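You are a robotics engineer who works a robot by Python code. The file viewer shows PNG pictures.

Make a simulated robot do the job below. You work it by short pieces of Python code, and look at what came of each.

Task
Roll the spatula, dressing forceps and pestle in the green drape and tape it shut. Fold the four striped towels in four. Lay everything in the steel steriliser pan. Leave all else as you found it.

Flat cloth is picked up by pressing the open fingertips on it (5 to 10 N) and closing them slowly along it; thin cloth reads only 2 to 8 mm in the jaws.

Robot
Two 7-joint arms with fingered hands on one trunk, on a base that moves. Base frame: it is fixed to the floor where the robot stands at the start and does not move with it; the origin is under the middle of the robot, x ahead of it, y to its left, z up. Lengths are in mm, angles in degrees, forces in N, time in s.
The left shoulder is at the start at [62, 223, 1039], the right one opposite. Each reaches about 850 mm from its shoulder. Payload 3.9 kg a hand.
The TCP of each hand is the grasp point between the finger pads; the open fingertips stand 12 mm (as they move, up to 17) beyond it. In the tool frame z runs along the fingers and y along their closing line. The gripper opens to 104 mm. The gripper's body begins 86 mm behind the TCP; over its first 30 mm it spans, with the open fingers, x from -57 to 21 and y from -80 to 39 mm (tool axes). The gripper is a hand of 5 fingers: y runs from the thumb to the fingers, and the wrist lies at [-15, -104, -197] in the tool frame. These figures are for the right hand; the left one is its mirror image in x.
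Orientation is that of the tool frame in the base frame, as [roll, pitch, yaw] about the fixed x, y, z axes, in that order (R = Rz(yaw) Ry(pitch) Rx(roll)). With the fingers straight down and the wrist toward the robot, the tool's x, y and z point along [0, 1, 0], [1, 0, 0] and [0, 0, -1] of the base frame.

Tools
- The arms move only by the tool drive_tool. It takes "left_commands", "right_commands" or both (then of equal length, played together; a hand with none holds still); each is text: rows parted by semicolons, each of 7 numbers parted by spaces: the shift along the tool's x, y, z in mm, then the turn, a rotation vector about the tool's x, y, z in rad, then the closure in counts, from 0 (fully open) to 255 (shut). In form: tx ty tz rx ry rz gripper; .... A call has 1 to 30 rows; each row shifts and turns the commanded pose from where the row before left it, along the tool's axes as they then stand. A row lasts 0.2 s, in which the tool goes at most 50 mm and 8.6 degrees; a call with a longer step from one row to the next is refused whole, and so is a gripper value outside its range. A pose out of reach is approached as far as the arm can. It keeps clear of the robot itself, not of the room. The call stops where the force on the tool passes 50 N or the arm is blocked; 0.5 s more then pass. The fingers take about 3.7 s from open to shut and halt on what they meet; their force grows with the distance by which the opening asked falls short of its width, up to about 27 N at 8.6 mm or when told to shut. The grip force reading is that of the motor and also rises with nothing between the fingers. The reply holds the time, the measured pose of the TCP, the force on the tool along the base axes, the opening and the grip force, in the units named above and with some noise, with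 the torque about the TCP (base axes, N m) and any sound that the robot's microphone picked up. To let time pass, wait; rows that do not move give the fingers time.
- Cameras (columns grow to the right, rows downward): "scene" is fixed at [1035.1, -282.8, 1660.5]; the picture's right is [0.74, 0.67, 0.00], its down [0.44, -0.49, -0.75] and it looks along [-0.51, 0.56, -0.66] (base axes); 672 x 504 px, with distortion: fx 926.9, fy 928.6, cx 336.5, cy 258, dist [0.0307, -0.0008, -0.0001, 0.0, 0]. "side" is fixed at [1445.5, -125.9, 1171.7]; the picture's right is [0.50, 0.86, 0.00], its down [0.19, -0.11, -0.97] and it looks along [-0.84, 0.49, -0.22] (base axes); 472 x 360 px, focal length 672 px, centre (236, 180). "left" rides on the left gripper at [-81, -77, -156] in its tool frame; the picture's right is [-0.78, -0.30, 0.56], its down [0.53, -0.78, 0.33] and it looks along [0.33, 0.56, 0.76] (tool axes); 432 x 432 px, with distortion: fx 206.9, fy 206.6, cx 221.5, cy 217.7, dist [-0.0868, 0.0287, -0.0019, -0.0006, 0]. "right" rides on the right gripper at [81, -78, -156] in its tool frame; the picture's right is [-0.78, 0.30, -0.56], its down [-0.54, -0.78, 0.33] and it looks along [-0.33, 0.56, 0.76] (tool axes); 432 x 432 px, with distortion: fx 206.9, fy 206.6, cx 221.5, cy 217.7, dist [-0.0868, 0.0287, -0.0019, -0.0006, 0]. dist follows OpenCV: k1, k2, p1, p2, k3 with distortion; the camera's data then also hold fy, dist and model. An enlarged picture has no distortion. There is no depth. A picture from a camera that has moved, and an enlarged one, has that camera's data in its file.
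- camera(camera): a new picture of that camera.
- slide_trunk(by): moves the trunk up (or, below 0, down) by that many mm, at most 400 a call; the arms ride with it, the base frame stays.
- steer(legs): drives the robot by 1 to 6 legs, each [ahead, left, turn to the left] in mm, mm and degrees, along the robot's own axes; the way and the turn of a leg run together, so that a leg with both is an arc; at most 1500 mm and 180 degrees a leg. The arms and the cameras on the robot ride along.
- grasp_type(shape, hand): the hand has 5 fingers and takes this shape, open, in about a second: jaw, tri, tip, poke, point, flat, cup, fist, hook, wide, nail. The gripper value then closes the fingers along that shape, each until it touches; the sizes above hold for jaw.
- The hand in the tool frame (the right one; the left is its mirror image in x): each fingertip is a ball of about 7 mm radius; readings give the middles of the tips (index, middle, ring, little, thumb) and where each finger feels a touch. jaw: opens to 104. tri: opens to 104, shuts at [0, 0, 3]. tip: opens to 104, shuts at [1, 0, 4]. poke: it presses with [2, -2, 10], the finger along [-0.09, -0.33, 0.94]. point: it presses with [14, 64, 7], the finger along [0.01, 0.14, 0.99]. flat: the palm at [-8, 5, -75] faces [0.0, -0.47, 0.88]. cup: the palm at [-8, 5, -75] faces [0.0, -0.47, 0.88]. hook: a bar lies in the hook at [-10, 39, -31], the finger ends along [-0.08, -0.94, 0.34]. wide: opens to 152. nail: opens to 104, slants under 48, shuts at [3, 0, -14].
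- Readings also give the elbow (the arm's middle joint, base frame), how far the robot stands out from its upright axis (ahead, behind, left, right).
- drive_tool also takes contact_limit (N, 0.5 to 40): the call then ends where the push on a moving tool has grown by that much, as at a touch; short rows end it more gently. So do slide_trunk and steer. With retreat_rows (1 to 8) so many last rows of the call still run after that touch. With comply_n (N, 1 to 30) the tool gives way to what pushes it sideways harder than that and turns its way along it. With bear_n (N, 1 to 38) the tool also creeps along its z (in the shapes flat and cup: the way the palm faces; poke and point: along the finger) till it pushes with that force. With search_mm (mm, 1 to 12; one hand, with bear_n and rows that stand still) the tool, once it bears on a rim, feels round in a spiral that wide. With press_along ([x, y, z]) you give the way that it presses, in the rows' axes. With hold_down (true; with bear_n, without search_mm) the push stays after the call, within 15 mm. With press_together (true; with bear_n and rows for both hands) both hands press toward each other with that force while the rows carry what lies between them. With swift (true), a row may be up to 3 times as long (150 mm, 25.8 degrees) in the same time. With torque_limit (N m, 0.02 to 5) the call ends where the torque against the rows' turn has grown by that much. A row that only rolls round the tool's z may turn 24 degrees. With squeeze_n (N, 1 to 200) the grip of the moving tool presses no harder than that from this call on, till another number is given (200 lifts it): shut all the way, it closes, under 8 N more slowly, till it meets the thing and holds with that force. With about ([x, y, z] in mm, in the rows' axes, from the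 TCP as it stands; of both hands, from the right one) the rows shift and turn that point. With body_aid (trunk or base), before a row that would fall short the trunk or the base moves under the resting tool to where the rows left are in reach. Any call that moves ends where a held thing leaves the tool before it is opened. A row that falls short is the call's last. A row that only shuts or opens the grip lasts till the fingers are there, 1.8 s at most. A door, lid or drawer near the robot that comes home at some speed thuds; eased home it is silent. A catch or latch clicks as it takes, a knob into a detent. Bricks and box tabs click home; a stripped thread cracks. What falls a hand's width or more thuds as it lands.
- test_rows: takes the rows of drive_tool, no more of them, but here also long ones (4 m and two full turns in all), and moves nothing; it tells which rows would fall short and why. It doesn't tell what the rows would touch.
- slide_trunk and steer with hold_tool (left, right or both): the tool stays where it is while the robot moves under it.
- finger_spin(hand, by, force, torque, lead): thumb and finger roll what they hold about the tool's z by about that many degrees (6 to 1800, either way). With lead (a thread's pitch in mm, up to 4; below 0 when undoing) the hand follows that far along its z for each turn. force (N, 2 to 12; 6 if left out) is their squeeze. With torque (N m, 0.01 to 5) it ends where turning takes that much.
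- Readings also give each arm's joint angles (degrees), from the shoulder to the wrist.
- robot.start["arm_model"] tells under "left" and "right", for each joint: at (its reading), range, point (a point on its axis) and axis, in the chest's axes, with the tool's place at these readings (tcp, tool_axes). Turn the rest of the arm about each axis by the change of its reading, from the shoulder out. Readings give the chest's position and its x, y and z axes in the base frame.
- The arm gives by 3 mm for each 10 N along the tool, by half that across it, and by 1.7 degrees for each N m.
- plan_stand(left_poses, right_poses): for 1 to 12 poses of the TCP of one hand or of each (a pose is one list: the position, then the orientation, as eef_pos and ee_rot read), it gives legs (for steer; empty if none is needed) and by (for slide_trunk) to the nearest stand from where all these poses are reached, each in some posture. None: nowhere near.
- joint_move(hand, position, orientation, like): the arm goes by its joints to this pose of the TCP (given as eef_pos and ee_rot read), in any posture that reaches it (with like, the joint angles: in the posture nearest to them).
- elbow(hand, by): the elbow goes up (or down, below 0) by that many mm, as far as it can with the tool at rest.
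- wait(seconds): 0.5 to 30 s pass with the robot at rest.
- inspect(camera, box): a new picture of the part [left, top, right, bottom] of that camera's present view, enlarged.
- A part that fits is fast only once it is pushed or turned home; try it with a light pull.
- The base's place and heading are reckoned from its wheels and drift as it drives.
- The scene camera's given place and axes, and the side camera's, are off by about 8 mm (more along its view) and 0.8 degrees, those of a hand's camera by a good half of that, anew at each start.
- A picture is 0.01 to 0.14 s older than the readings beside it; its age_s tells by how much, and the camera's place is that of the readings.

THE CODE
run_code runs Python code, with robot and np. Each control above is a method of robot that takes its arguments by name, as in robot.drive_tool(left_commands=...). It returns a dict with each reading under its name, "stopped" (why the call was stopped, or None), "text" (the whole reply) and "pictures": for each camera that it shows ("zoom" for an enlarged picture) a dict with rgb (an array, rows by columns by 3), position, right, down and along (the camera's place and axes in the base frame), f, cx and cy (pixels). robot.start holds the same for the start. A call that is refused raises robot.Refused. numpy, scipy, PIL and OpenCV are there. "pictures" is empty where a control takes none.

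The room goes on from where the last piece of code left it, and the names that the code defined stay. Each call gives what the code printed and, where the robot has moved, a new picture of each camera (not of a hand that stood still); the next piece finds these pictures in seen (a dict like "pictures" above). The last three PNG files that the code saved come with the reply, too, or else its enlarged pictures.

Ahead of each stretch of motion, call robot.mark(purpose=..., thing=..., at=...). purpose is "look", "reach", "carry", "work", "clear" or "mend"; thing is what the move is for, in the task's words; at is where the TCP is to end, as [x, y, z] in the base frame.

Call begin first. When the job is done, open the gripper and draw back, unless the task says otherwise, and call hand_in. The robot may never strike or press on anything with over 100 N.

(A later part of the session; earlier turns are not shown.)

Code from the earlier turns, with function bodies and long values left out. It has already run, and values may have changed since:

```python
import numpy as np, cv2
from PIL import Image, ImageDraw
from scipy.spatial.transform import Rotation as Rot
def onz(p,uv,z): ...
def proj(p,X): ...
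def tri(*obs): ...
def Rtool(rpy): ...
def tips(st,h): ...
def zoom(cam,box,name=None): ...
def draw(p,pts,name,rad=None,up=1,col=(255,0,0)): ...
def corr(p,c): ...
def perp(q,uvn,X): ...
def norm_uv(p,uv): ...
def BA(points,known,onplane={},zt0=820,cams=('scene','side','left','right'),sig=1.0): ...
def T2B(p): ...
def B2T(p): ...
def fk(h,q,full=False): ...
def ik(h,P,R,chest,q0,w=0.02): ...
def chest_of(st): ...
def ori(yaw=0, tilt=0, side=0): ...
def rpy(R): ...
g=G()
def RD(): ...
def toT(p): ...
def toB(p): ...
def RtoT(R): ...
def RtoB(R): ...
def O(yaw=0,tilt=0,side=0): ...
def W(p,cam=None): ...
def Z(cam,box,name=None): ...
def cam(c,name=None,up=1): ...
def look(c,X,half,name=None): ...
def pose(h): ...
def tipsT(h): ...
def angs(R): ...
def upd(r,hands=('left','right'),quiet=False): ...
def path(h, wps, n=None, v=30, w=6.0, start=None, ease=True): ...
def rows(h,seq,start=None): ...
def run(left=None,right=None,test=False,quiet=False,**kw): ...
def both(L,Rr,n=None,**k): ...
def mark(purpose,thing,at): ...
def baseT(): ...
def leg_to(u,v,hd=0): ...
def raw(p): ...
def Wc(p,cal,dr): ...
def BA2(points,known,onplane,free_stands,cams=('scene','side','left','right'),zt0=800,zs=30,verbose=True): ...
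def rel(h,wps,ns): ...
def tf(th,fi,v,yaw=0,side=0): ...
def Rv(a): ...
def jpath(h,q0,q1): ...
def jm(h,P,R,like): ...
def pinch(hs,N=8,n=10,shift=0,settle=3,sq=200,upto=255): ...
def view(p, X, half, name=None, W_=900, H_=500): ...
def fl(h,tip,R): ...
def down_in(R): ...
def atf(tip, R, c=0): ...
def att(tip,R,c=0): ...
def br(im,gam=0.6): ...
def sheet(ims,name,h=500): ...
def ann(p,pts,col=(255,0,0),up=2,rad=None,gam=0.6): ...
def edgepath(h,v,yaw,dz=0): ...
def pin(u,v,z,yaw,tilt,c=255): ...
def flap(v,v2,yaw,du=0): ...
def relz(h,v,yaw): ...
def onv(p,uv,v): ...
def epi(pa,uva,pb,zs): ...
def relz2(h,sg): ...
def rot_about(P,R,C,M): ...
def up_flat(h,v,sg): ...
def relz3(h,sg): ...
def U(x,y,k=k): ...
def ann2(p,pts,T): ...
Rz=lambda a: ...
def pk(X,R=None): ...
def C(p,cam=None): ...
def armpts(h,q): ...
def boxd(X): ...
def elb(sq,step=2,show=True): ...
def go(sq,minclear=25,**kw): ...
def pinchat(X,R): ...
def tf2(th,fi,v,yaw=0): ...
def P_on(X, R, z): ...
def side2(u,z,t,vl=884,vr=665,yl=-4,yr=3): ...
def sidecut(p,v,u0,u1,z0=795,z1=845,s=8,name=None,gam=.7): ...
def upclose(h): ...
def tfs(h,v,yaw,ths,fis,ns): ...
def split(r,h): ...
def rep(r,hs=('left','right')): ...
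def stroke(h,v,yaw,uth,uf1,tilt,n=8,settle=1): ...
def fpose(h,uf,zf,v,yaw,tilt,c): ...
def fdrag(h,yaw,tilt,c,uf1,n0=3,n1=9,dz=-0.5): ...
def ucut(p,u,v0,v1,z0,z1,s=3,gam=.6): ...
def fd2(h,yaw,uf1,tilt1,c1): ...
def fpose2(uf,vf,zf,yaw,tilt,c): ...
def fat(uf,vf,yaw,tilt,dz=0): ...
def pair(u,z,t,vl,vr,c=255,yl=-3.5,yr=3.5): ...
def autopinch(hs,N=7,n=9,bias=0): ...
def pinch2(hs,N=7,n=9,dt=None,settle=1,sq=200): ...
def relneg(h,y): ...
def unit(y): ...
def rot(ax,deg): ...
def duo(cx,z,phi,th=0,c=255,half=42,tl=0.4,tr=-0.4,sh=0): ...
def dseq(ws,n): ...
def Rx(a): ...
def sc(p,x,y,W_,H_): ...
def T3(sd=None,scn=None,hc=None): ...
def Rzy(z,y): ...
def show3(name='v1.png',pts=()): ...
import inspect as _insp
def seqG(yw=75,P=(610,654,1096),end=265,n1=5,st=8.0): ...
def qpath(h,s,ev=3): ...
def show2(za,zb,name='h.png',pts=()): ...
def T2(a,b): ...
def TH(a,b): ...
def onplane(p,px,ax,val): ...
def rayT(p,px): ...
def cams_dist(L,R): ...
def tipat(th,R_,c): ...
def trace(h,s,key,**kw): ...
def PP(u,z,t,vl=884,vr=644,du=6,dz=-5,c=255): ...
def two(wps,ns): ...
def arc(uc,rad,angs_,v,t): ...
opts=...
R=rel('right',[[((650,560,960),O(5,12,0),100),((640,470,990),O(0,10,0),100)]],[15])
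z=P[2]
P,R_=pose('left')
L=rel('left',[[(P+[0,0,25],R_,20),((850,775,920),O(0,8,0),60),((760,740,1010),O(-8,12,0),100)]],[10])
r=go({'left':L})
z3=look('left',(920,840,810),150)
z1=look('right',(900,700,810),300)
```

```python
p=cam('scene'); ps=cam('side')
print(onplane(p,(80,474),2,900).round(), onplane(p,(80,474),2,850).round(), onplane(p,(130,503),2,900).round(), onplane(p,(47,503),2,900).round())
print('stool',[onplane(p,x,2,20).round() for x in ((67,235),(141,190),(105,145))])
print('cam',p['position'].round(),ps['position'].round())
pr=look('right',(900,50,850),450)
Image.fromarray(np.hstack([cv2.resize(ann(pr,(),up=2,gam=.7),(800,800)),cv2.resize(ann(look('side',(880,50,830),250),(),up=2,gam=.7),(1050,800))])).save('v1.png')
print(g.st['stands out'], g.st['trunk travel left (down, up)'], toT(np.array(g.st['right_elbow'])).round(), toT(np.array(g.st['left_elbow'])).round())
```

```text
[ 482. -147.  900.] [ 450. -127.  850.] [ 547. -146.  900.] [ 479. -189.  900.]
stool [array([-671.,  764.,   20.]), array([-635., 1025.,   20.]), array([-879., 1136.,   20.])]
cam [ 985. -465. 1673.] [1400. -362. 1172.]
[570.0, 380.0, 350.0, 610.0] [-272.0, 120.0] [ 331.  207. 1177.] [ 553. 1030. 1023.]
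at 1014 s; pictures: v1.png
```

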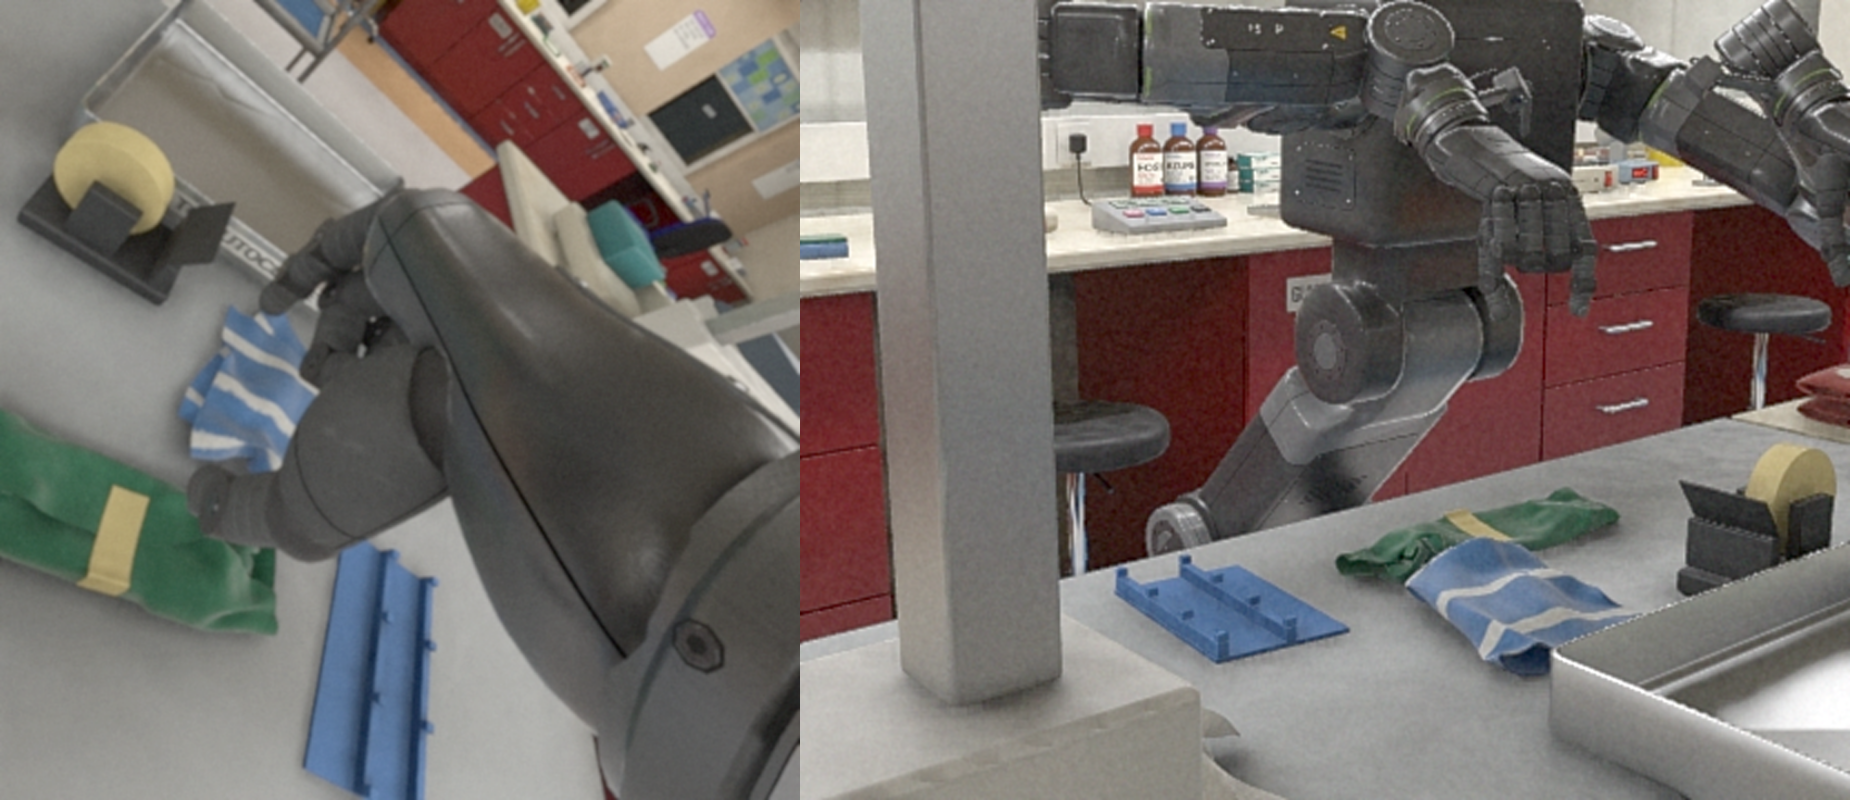

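```python
mark('reach','white and red striped towel',(680,20,990))
upd(robot.steer(legs=[leg_to(265,300,0)])); print(baseT())
pl=cam('left'); pr=cam('right')
Image.fromarray(np.hstack([cv2.resize(pl['rgb'],(864,864)),cv2.resize(pr['rgb'],(864,864))])).save('h2.png')
za=look('left',(860,20,820),130); zb=look('right',(860,20,820),130); show2(za,zb)
```

```text
t 1017.0 stopped: None
  left [ 794.1  286.6 1006.4] ang [-8.4 12.3  0.3] F [ 0.4 -0.3  0.6] open 66.6 ff 0.0 q [67, 13, -56, 106, 23, -98, 54]
  right [674.   17.  989.2] ang [-0.2  9.9 -0.1] F [0.5 0.2 0.2] open 61.0 ff 0.0 q [114, 80, -110, 140, 50, -67, 69]
   stops so far 1
(array([270.3, 298.9]), np.float64(-0.4016955464348558))
at 1017 s; pictures: scene, right, left, side, h2.png, h.png
```

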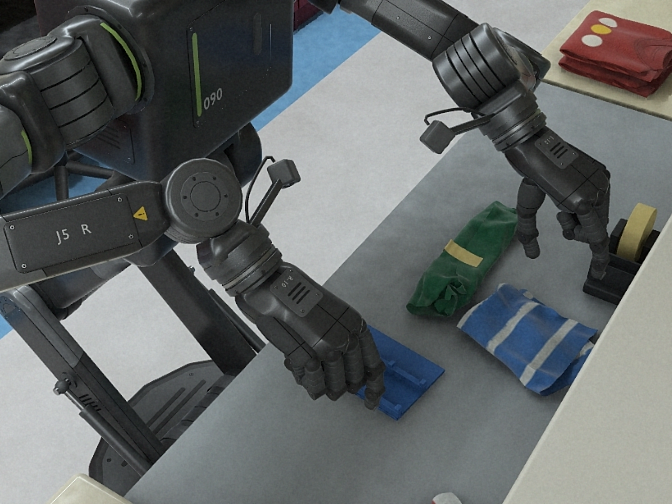

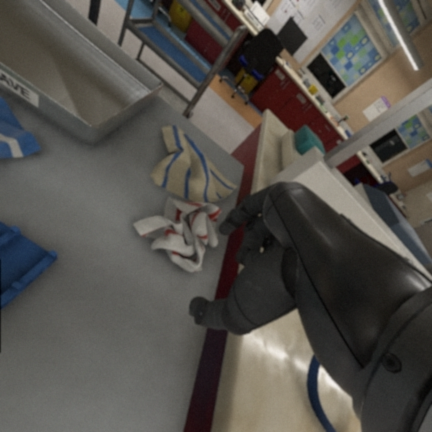

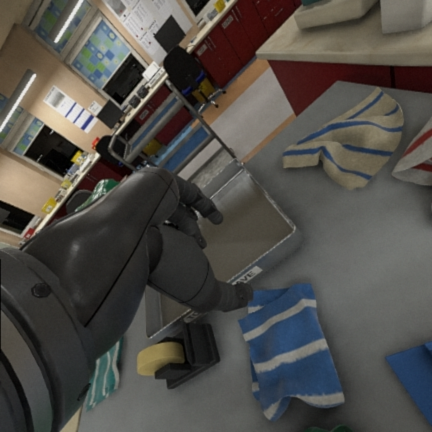

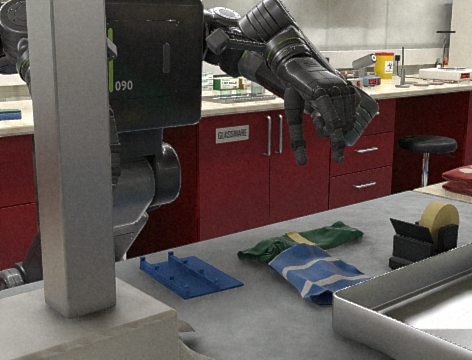

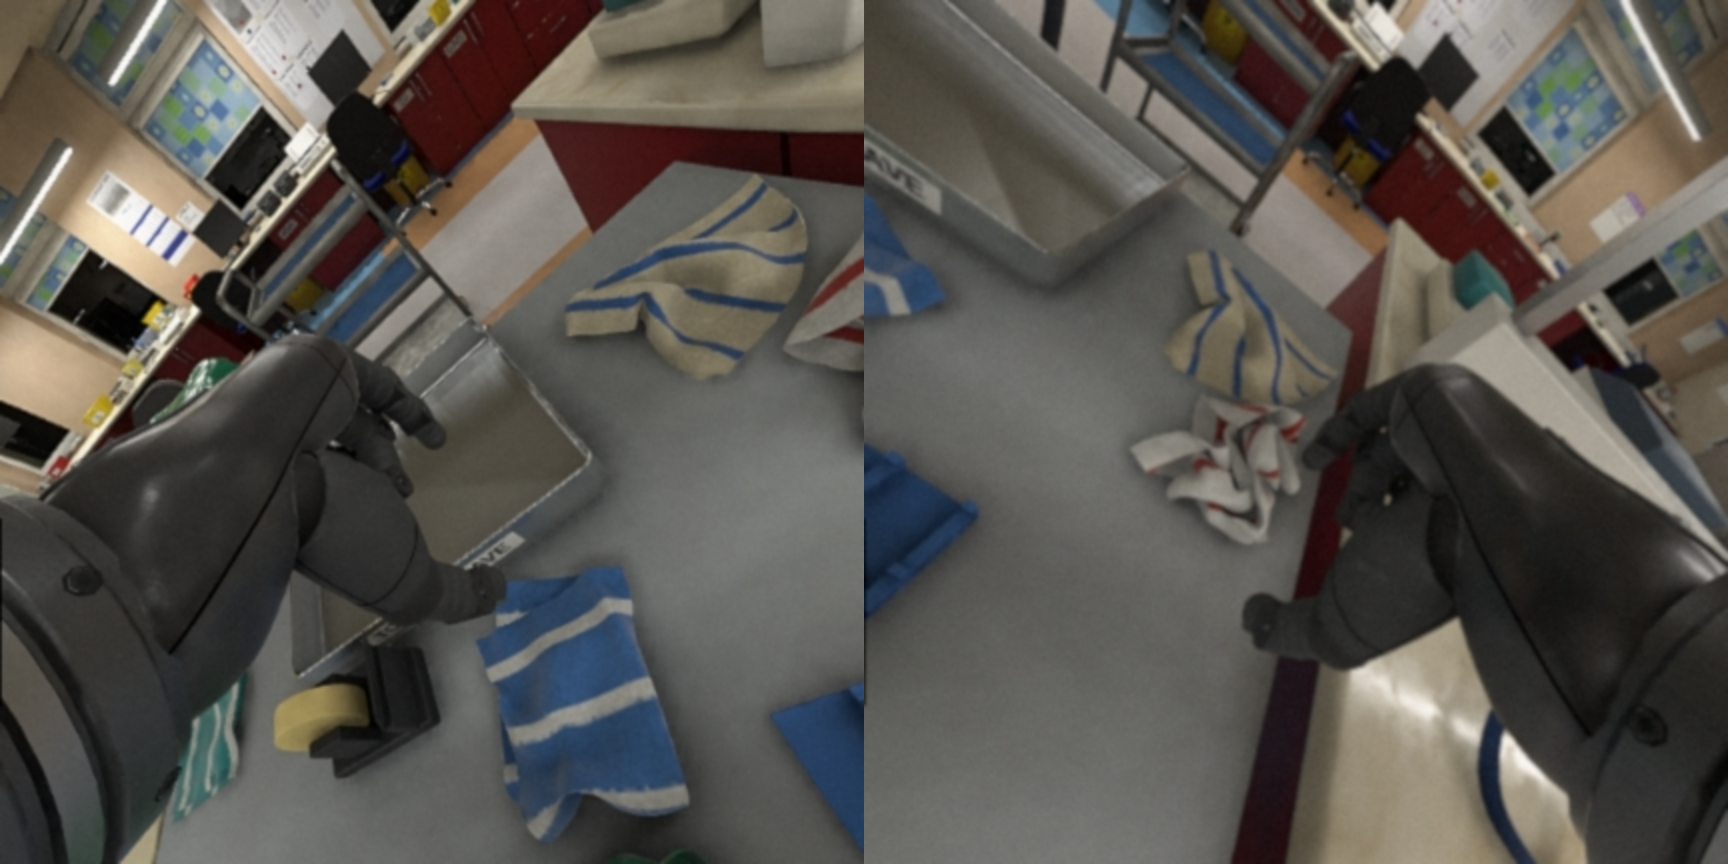

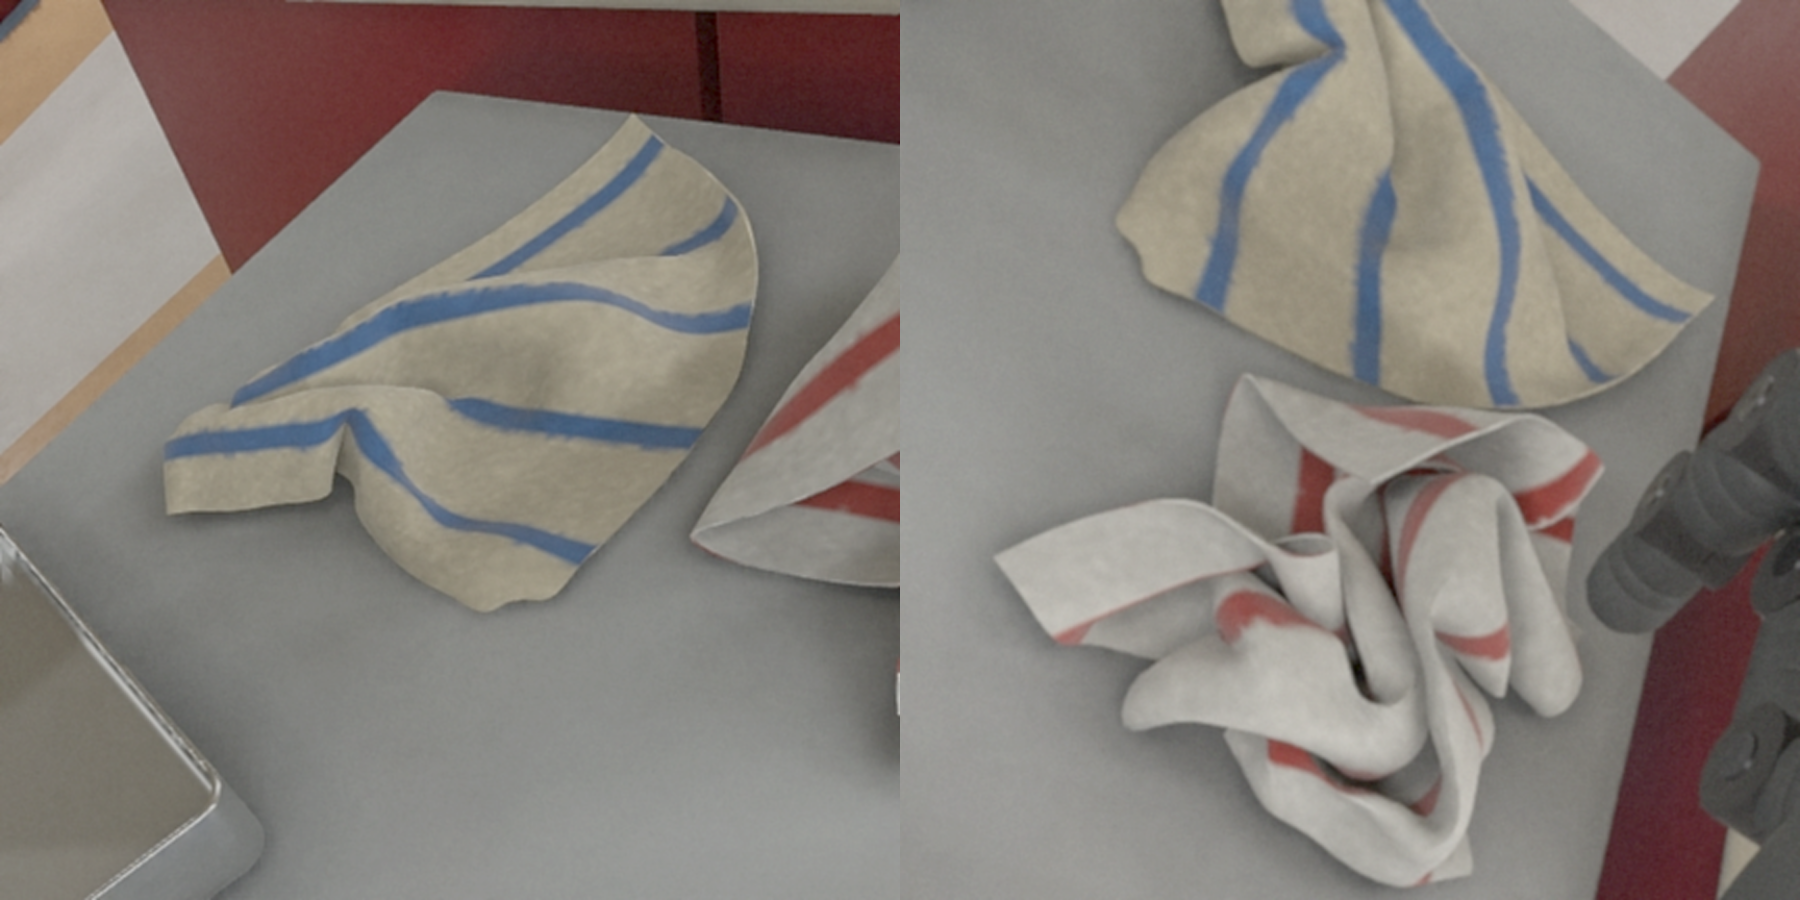

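```python
zr1=look('right',(850,25,830),100)
Image.fromarray(cv2.resize(ann(zr1,(),up=3,gam=.9),(1300,1300))).save('v1.png')
zl1=look('left',(870,70,830),90); zs1=look('scene',(790,20,830),60)
Image.fromarray(np.hstack([cv2.resize(ann(zl1,(),up=2,gam=.8),(800,800)),cv2.resize(ann(zs1,(),up=2,gam=.8),(1066,800))])).save('v2.png')
```

```text
at 1017 s; pictures: v1.png, v2.png
```

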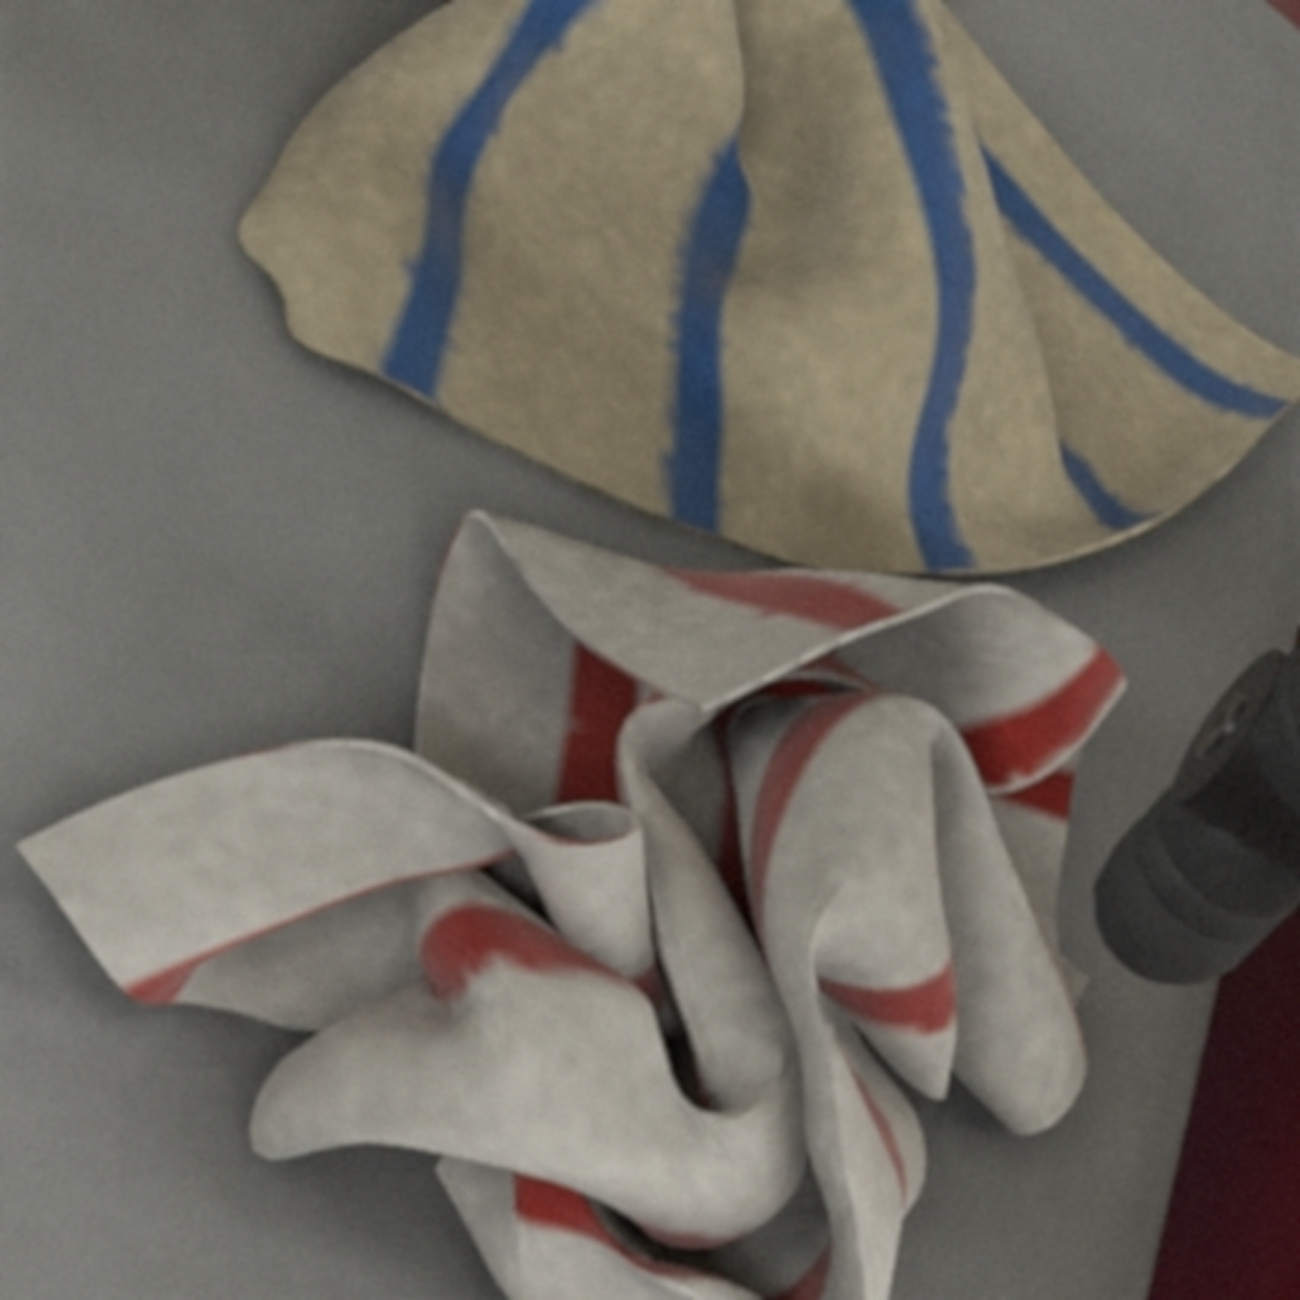

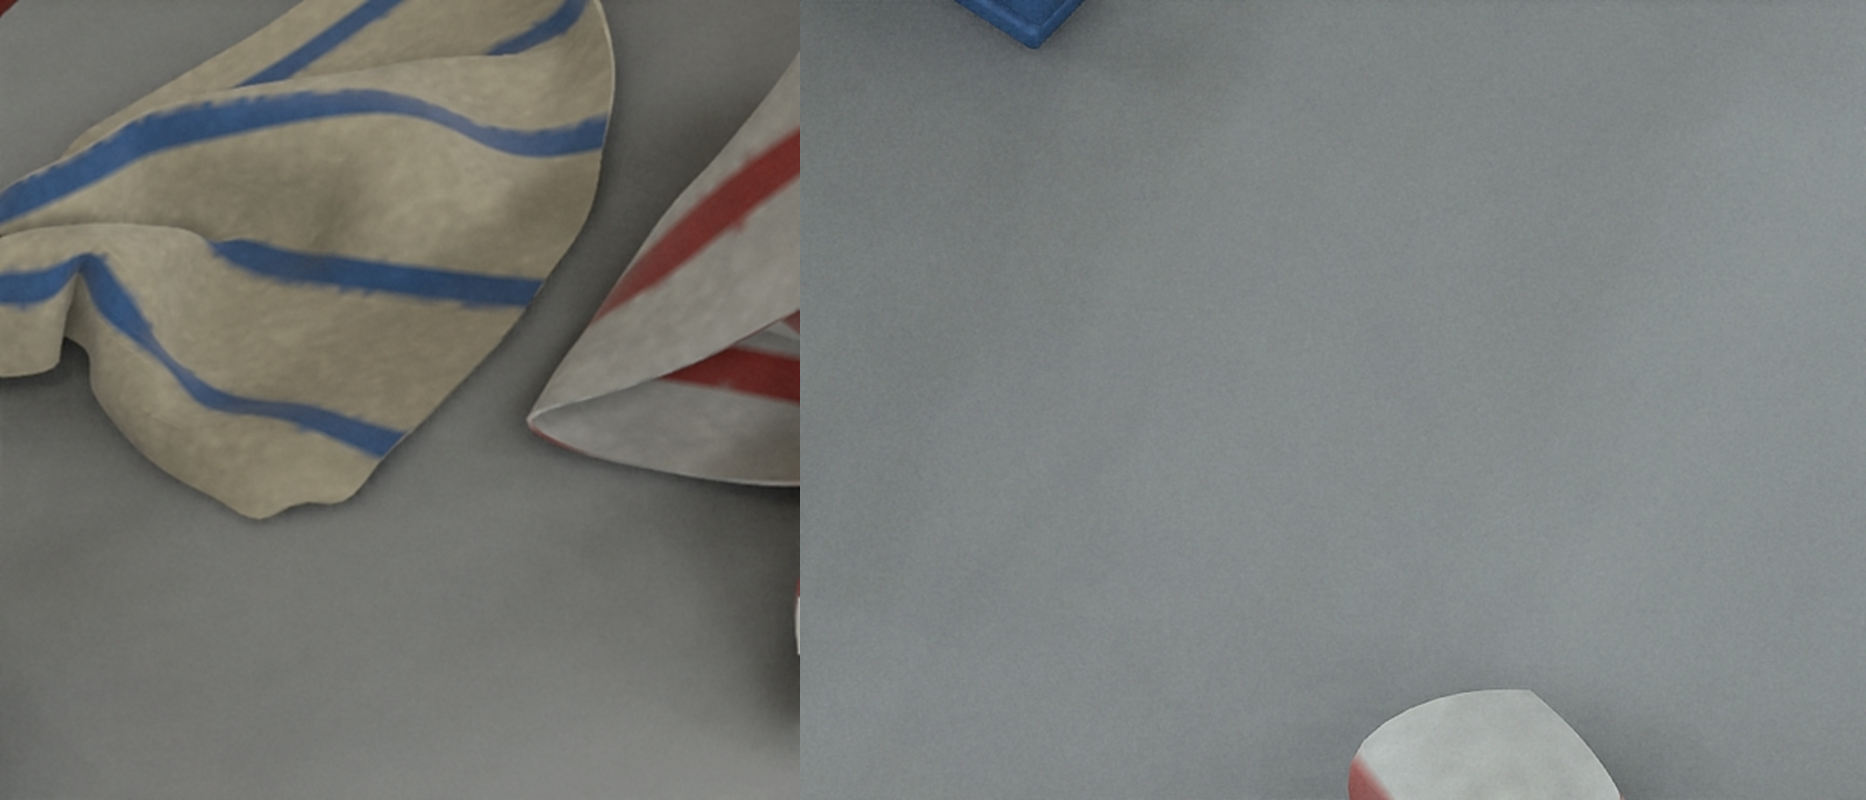

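```python
for nm,px in (('C1',(20,845)),('C1s',(150,995)),('C1e',(350,740)),('C2',(705,712)),('tip',(475,512)),('C2e',(980,590))):
    print(nm,[onplane(zr1,sc(zr1,px[0],px[1],1300,1300),2,zz).round() for zz in (815,835,855,875)])
print(tri((zr1,sc(zr1,475,512,1300,1300)),(zl1,sc(zl1,529,418,800,800))))
print(tri((zr1,sc(zr1,600,655,1300,1300)),(zl1,sc(zl1,715,352,800,800))))
print(tri((zr1,sc(zr1,410,385,1300,1300)),(zl1,sc(zl1,392,446,800,800))))
print(zr1['position'],zl1['position'])
```

```text
C1 [array([772.,  89., 815.]), array([759.,  89., 835.]), array([747.,  90., 855.]), array([734.,  90., 875.])]
C1s [array([762.,  65., 815.]), array([750.,  67., 835.]), array([738.,  69., 855.]), array([726.,  71., 875.])]
C1e [array([815.,  58., 815.]), array([799.,  61., 835.]), array([784.,  63., 855.]), array([769.,  66., 875.])]
C2 [array([857.,  11., 815.]), array([839.,  16., 835.]), array([821.,  22., 855.]), array([803.,  27., 875.])]
tip [array([867.,  59., 815.]), array([848.,  61., 835.]), array([829.,  64., 855.]), array([811.,  66., 875.])]
C2e [array([920., -28., 815.]), array([898., -20., 835.]), array([876., -12., 855.]), array([854.,  -4., 875.])]
(array([868.4,  58.5, 813.1]), array([0.1, 0.1]))
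(array([847.4,  32.4, 823.8]), array([0., 0.]))
(array([890.9,  77.1, 805.9]), array([0.2, 0.2]))
[ 576.8   95.7 1126.2] [ 672.8  227.  1138.8]
at 1017 s; pictures: none, as the robot has not moved
```

```python
for yw in (60,80):
    L=rel('left',[[((790,250,985),O(yw*.5,-12,-25),140),((775,185,925),O(yw,-40,0),175)]],[16])
    print(yw); elb({'left':L}); print(cams_dist(L,[(*pose('right'),0)]*len(L)))
    print(robot.test_rows(left_commands=rows('left',L))['text'][:500])
    P,R_,_=L[-1]; print('cam',(P+R_@np.array([-81,-77,-156])).round(),'look',(R_@np.array([.33,.56,.76])).round(2))
```

```text
60
left arm clearance 274 at row 0 [ 606.  617. 1140.] | end elbow [ 620.  487. 1158.] q [ 93.  -2. -93.  59.  95. -86. 121.] ikerr 0.1
164.0
every row is in reach
left fingertips at the last pose, as now bent (base frame): [[739.0, 325.0, 896.0], [731.0, 329.0, 964.0], [717.0, 338.0, 972.0], [708.0, 345.0, 978.0], [718.0, 271.0, 948.0]]
cam [ 866.  180. 1094.] look [-0.3  0.1 -0.9]
80
left arm clearance 293 at row 15 [ 768.  234. 1143.] | end elbow [ 621.  498. 1162.] q [ 94.   0. -95.  65.  95. -84. 144.] ikerr 0.0
164.0
every row is in reach
left fingertips at the last pose, as now bent (base frame): [[730.0, 327.0, 897.0], [721.0, 328.0, 964.0], [705.0, 331.0, 972.0], [694.0, 335.0, 978.0], [729.0, 269.0, 948.0]]
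cam [ 862.  212. 1094.] look [-0.3 -0.  -0.9]
at 1017 s; pictures: scene, side
```

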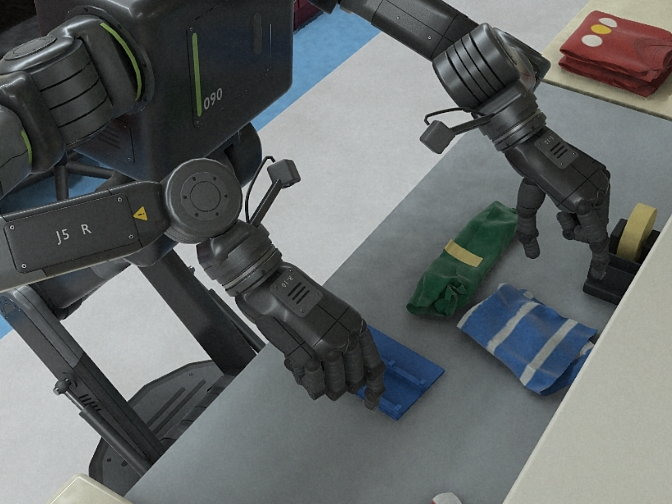

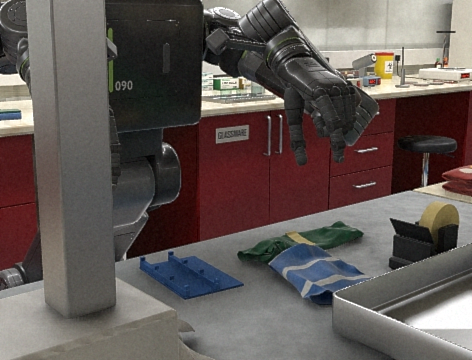

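```python
mark('reach','white and red striped towel: its free corner',(768,160,905))
L=rel('left',[[((788,240,980),O(38,-12,-22),140),((768,160,905),O(75,-42,0),175)]],[15])
r=go({'left':L})
za=look('left',(810,40,835),95); zb=look('right',(810,40,835),95); show2(za,zb)
```

```text
left arm clearance 271 at row 14 [ 768.  216. 1121.] | end elbow [ 619.  480. 1140.] q [ 90.  -3. -92.  61.  92. -83. 139.] ikerr 0.1
t 1021.3 stopped: None
  left [767.9 161.  905.5] ang [ 75.1 -41.9   0.1] F [ 0.2 -0.4  0.7] open 32.6 ff 0.1 q [80, -4, -73, 61, 73, -95, 138]
   left joints allow a turn about the tool's z of [110.0, -40.0]
   stops so far 1
at 1021 s; pictures: scene, left, side, h.png
```

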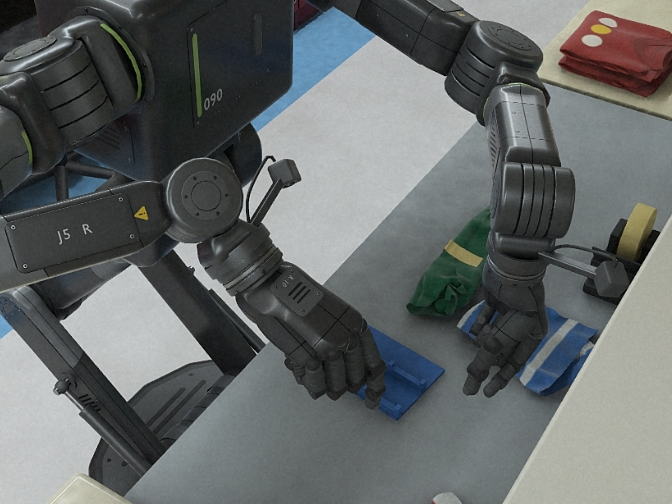

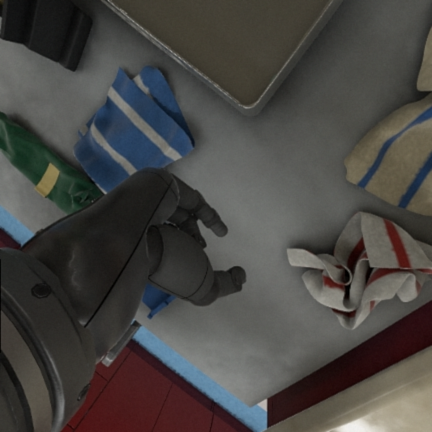

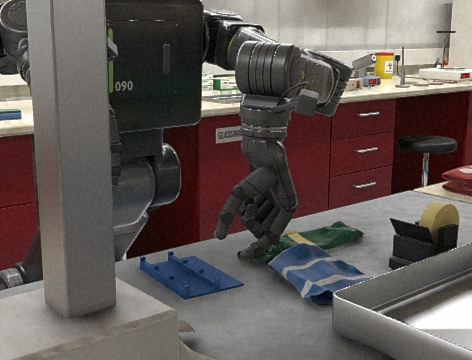

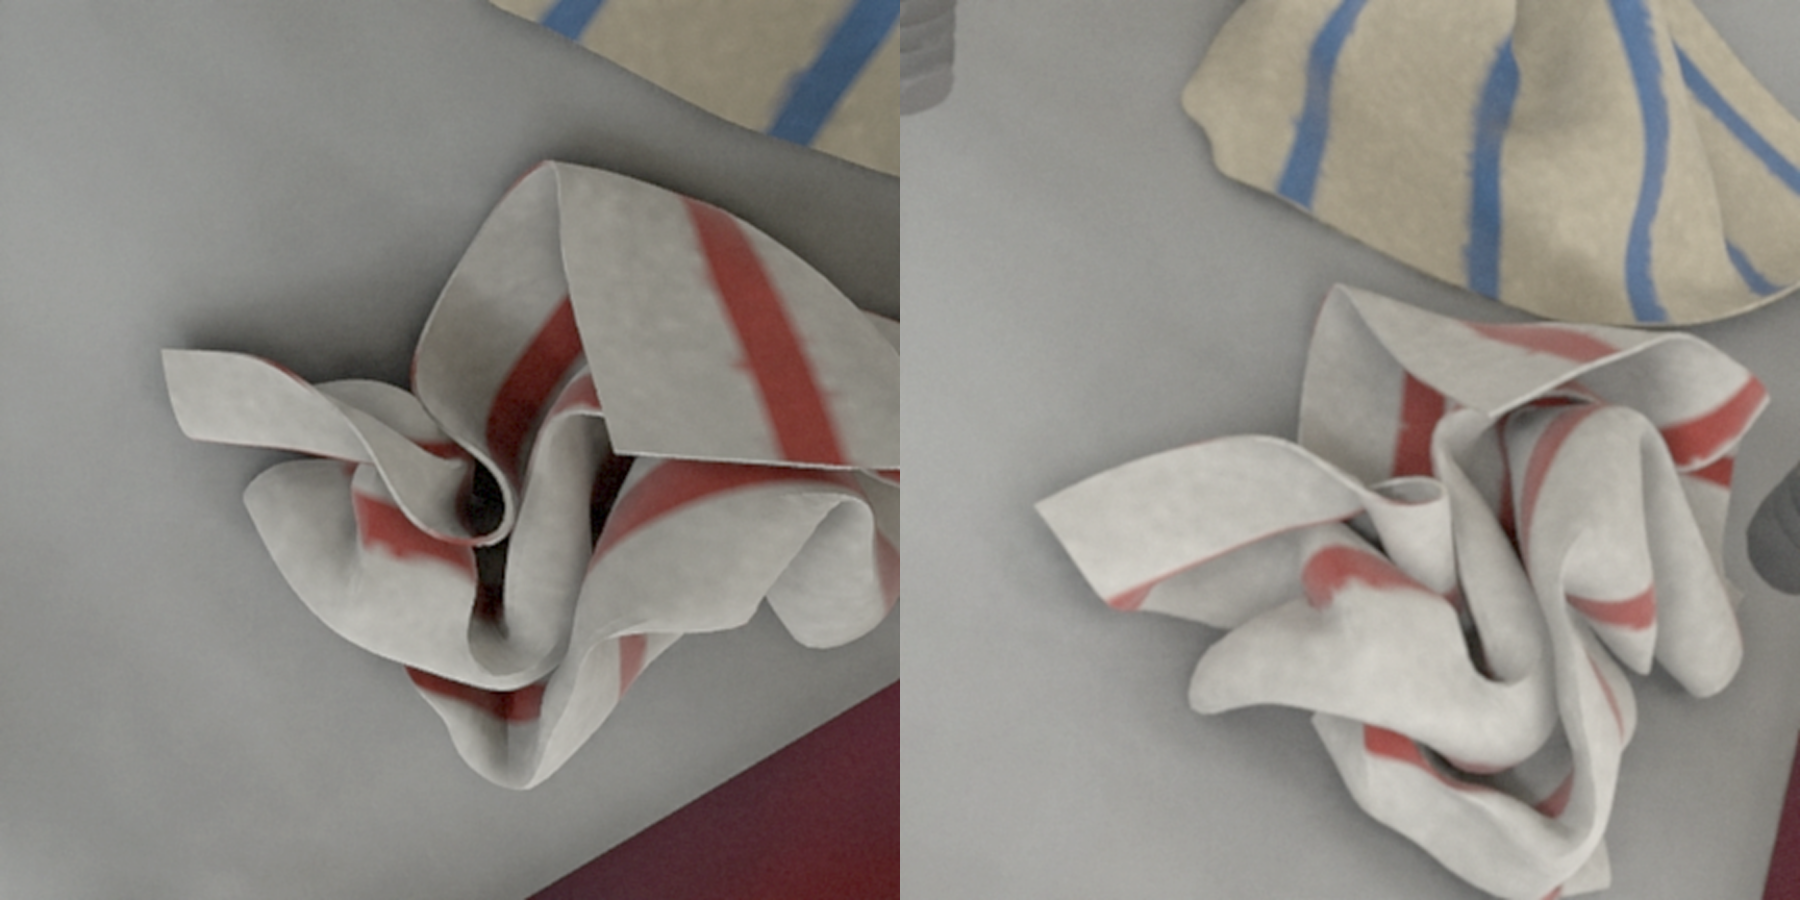

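```python
C1=T2((161,349),(1033,505)); C1s=T2((187,438),(1108,601)); C1e=T2((270,362),(1180,446)); T2((345,413),(1290,443)); T2((490,543),(1415,505))
C2=T2((617,452),(1490,417)); T2((549,160),(1338,285)); C2s=T2((820,463),(1600,362)); T2((690,198),(1470,326)); T2((575,310),(1410,372))
T2((590,372),(1452,410)); T2((615,640),(1562,580)); T2((845,495),(1643,425))
```

```text
[777.5  88.3 805.7] [0.8 0.8]
[764.1  66.8 809.4] [0.3 0.3]
[797.1  71.7 821.2] [0.2 0.2]
[802.1  55.2 834.1] [1.6 1.6]
[800.9  23.  844.9] [3.9 3.9]
[833.8  17.3 842.2] [1.2 1.2]
[872.5  57.8 808.7] [0.1 0.1]
[857.1   0.8 854.5] [2. 2.]
[886.2  25.3 806.3] [2.4 2.4]
[850.6  34.2 821. ] [0.7 0.7]
[842.7  23.  826. ] [0. 0.]
[802.5 -12.1 846.5] [2.6 2.6]
[856.1 -17.4 845. ] [0.8 0.8]
at 1021 s; pictures: none, as the robot has not moved
```

```python
def idxat(ix,R_,c):
    sep=118-.408*c
    return np.array(ix,float)-R_@np.array([0,sep/2,3.5]),R_,c
Rl=O(58,-40,0); Rr=O(35,30,0)
L=rel('left',[[idxat((808,120,845),O(64,-41,0),185),idxat((808,89,812),Rl,190)],idxat((805,85,809.5),Rl,190),[idxat((790,60,809.5),Rl,190),idxat((784,63,809.5),Rl,195)]],[8,2,6])
Pp=np.array([846,11,841.])
R=rel('right',[[((760,-15,950),O(18,22,0),150),(Pp-Rr[:,2]*55,Rr,195)]],[16])
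print(cams_dist(L,R))
mark('reach','white and red striped towel: two neighbouring corners',(778,52,823))
r=go({'left':L,'right':R})
print(toT(np.array(g.st['right_elbow'])).round(), tipsT('left').round()[[0,4]])
za=look('left',(800,45,825),70); zb=look('right',(825,25,835),65); show2(za,zb)
```

```text
143.0
left arm clearance 192 at row 15 [ 762.  133. 1042.] | end elbow [ 579.  371. 1087.] q [ 80. -23. -90.  32.  81. -75. 115.] ikerr 34.5
right arm clearance 2 at row 15 [ 481. -143.  957.] | end elbow [ 385. -152.  932.] q [ 21.  44.  -6.  95.  80. -48. -36.] ikerr 0.0
left hand would fall short: row 5, 6, 7, 8, 11, 12, 13 (row 5: joint 2 at its end (1 is at the shoulder); short by 14.0 mm and 2.0 degrees; no clear posture reaches the last pose from here; it does with the base 100.0 mm ahead and 0.0 to the left; it does with the tool turned by [-9.0, -21.0, 19.0] degrees about the base axes; with body_aid the robot looks for a place from which the rows are in reach)
left fingertips at the last pose, as now bent (base frame): [[759.0, 183.0, 807.0], [755.0, 198.0, 863.0], [742.0, 207.0, 872.0], [733.0, 213.0, 878.0], [745.0, 150.0, 838.0]]
right fingertips at
NOT RUN
[ 364. -243. 1176.] [[772. 175. 887.]
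 [763. 141. 920.]]
at 1021 s; pictures: scene, side, h.png
```

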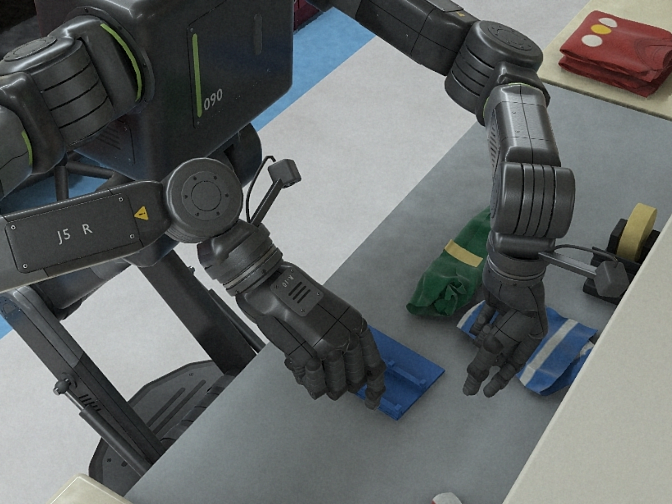

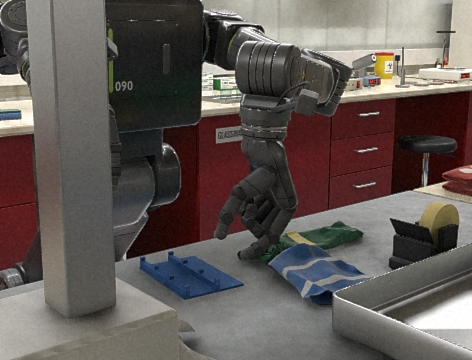

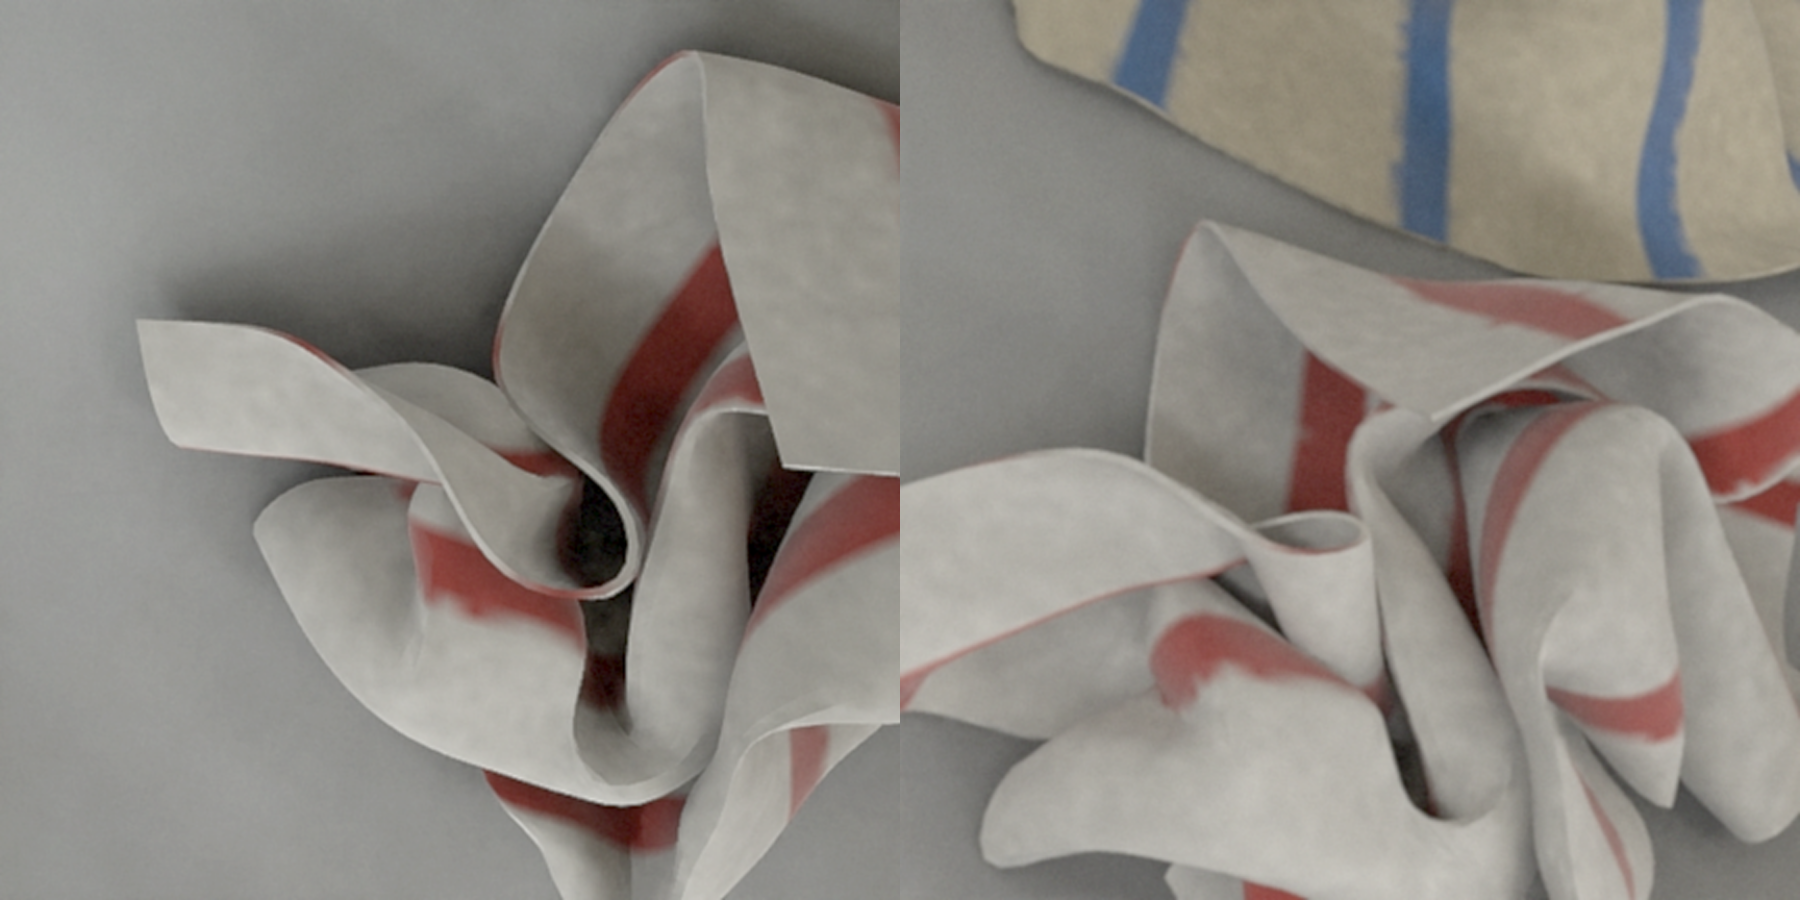

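```python
def Bpose(P,R_):
    return list(np.round(toB(P),1))+list(np.round(Rot.from_matrix(RtoB(R_)).as_euler('xyz',degrees=True),1))
r=robot.plan_stand(left_poses=[Bpose(*idxat((808,89,812),Rl,190)[:2]),Bpose(*idxat((784,63,809.5),Rl,195)[:2])],right_poses=[Bpose(Pp,Rr)])
print(r['text'][:500])
```

```text
legs: [[150.0, -75.0, 0.0]]
by: 0.0
at 1021 s; pictures: scene, side
```

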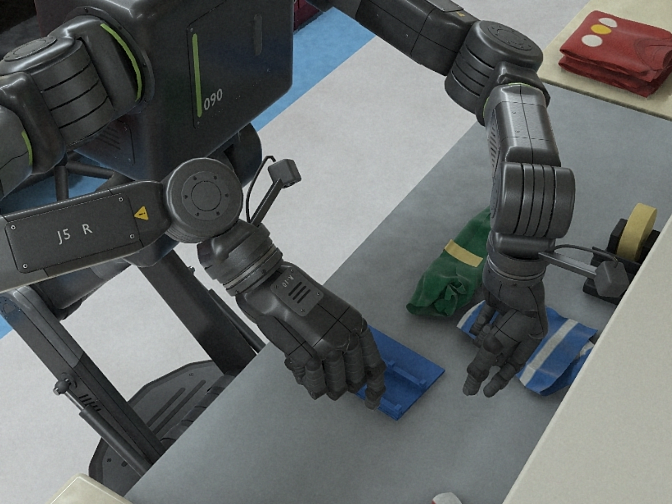

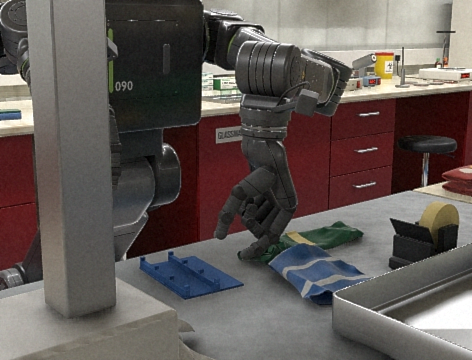

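```python
upd(robot.steer(legs=[leg_to(308,195,0)],hold_tool='left')); print(baseT())
za=look('left',(810,40,835),95); zb=look('right',(810,40,835),95); show2(za,zb,pts=[C1,C2])
pr=cam('right'); Image.fromarray(cv2.resize(pr['rgb'],(864,864))).save('h2.png')
```

```text
t 1024.2 stopped: None
  left [766.9 161.  904.9] ang [ 74.8 -41.9  -0.1] F [ 0.5 -0.3  0.7] open 32.6 ff 0.0 q [75, 15, -71, 88, 75, -99, 144]
  right [713.1 -82.5 989.5] ang [ 0.2  9.9 -0.2] F [0.7 0.3 0.3] open 61.0 ff 0.0 q [114, 80, -110, 140, 50, -67, 69]
   stops so far 1
(array([305.8, 197. ]), np.float64(0.19830445356514564))
at 1024 s; pictures: scene, right, side, h.png, h2.png
```

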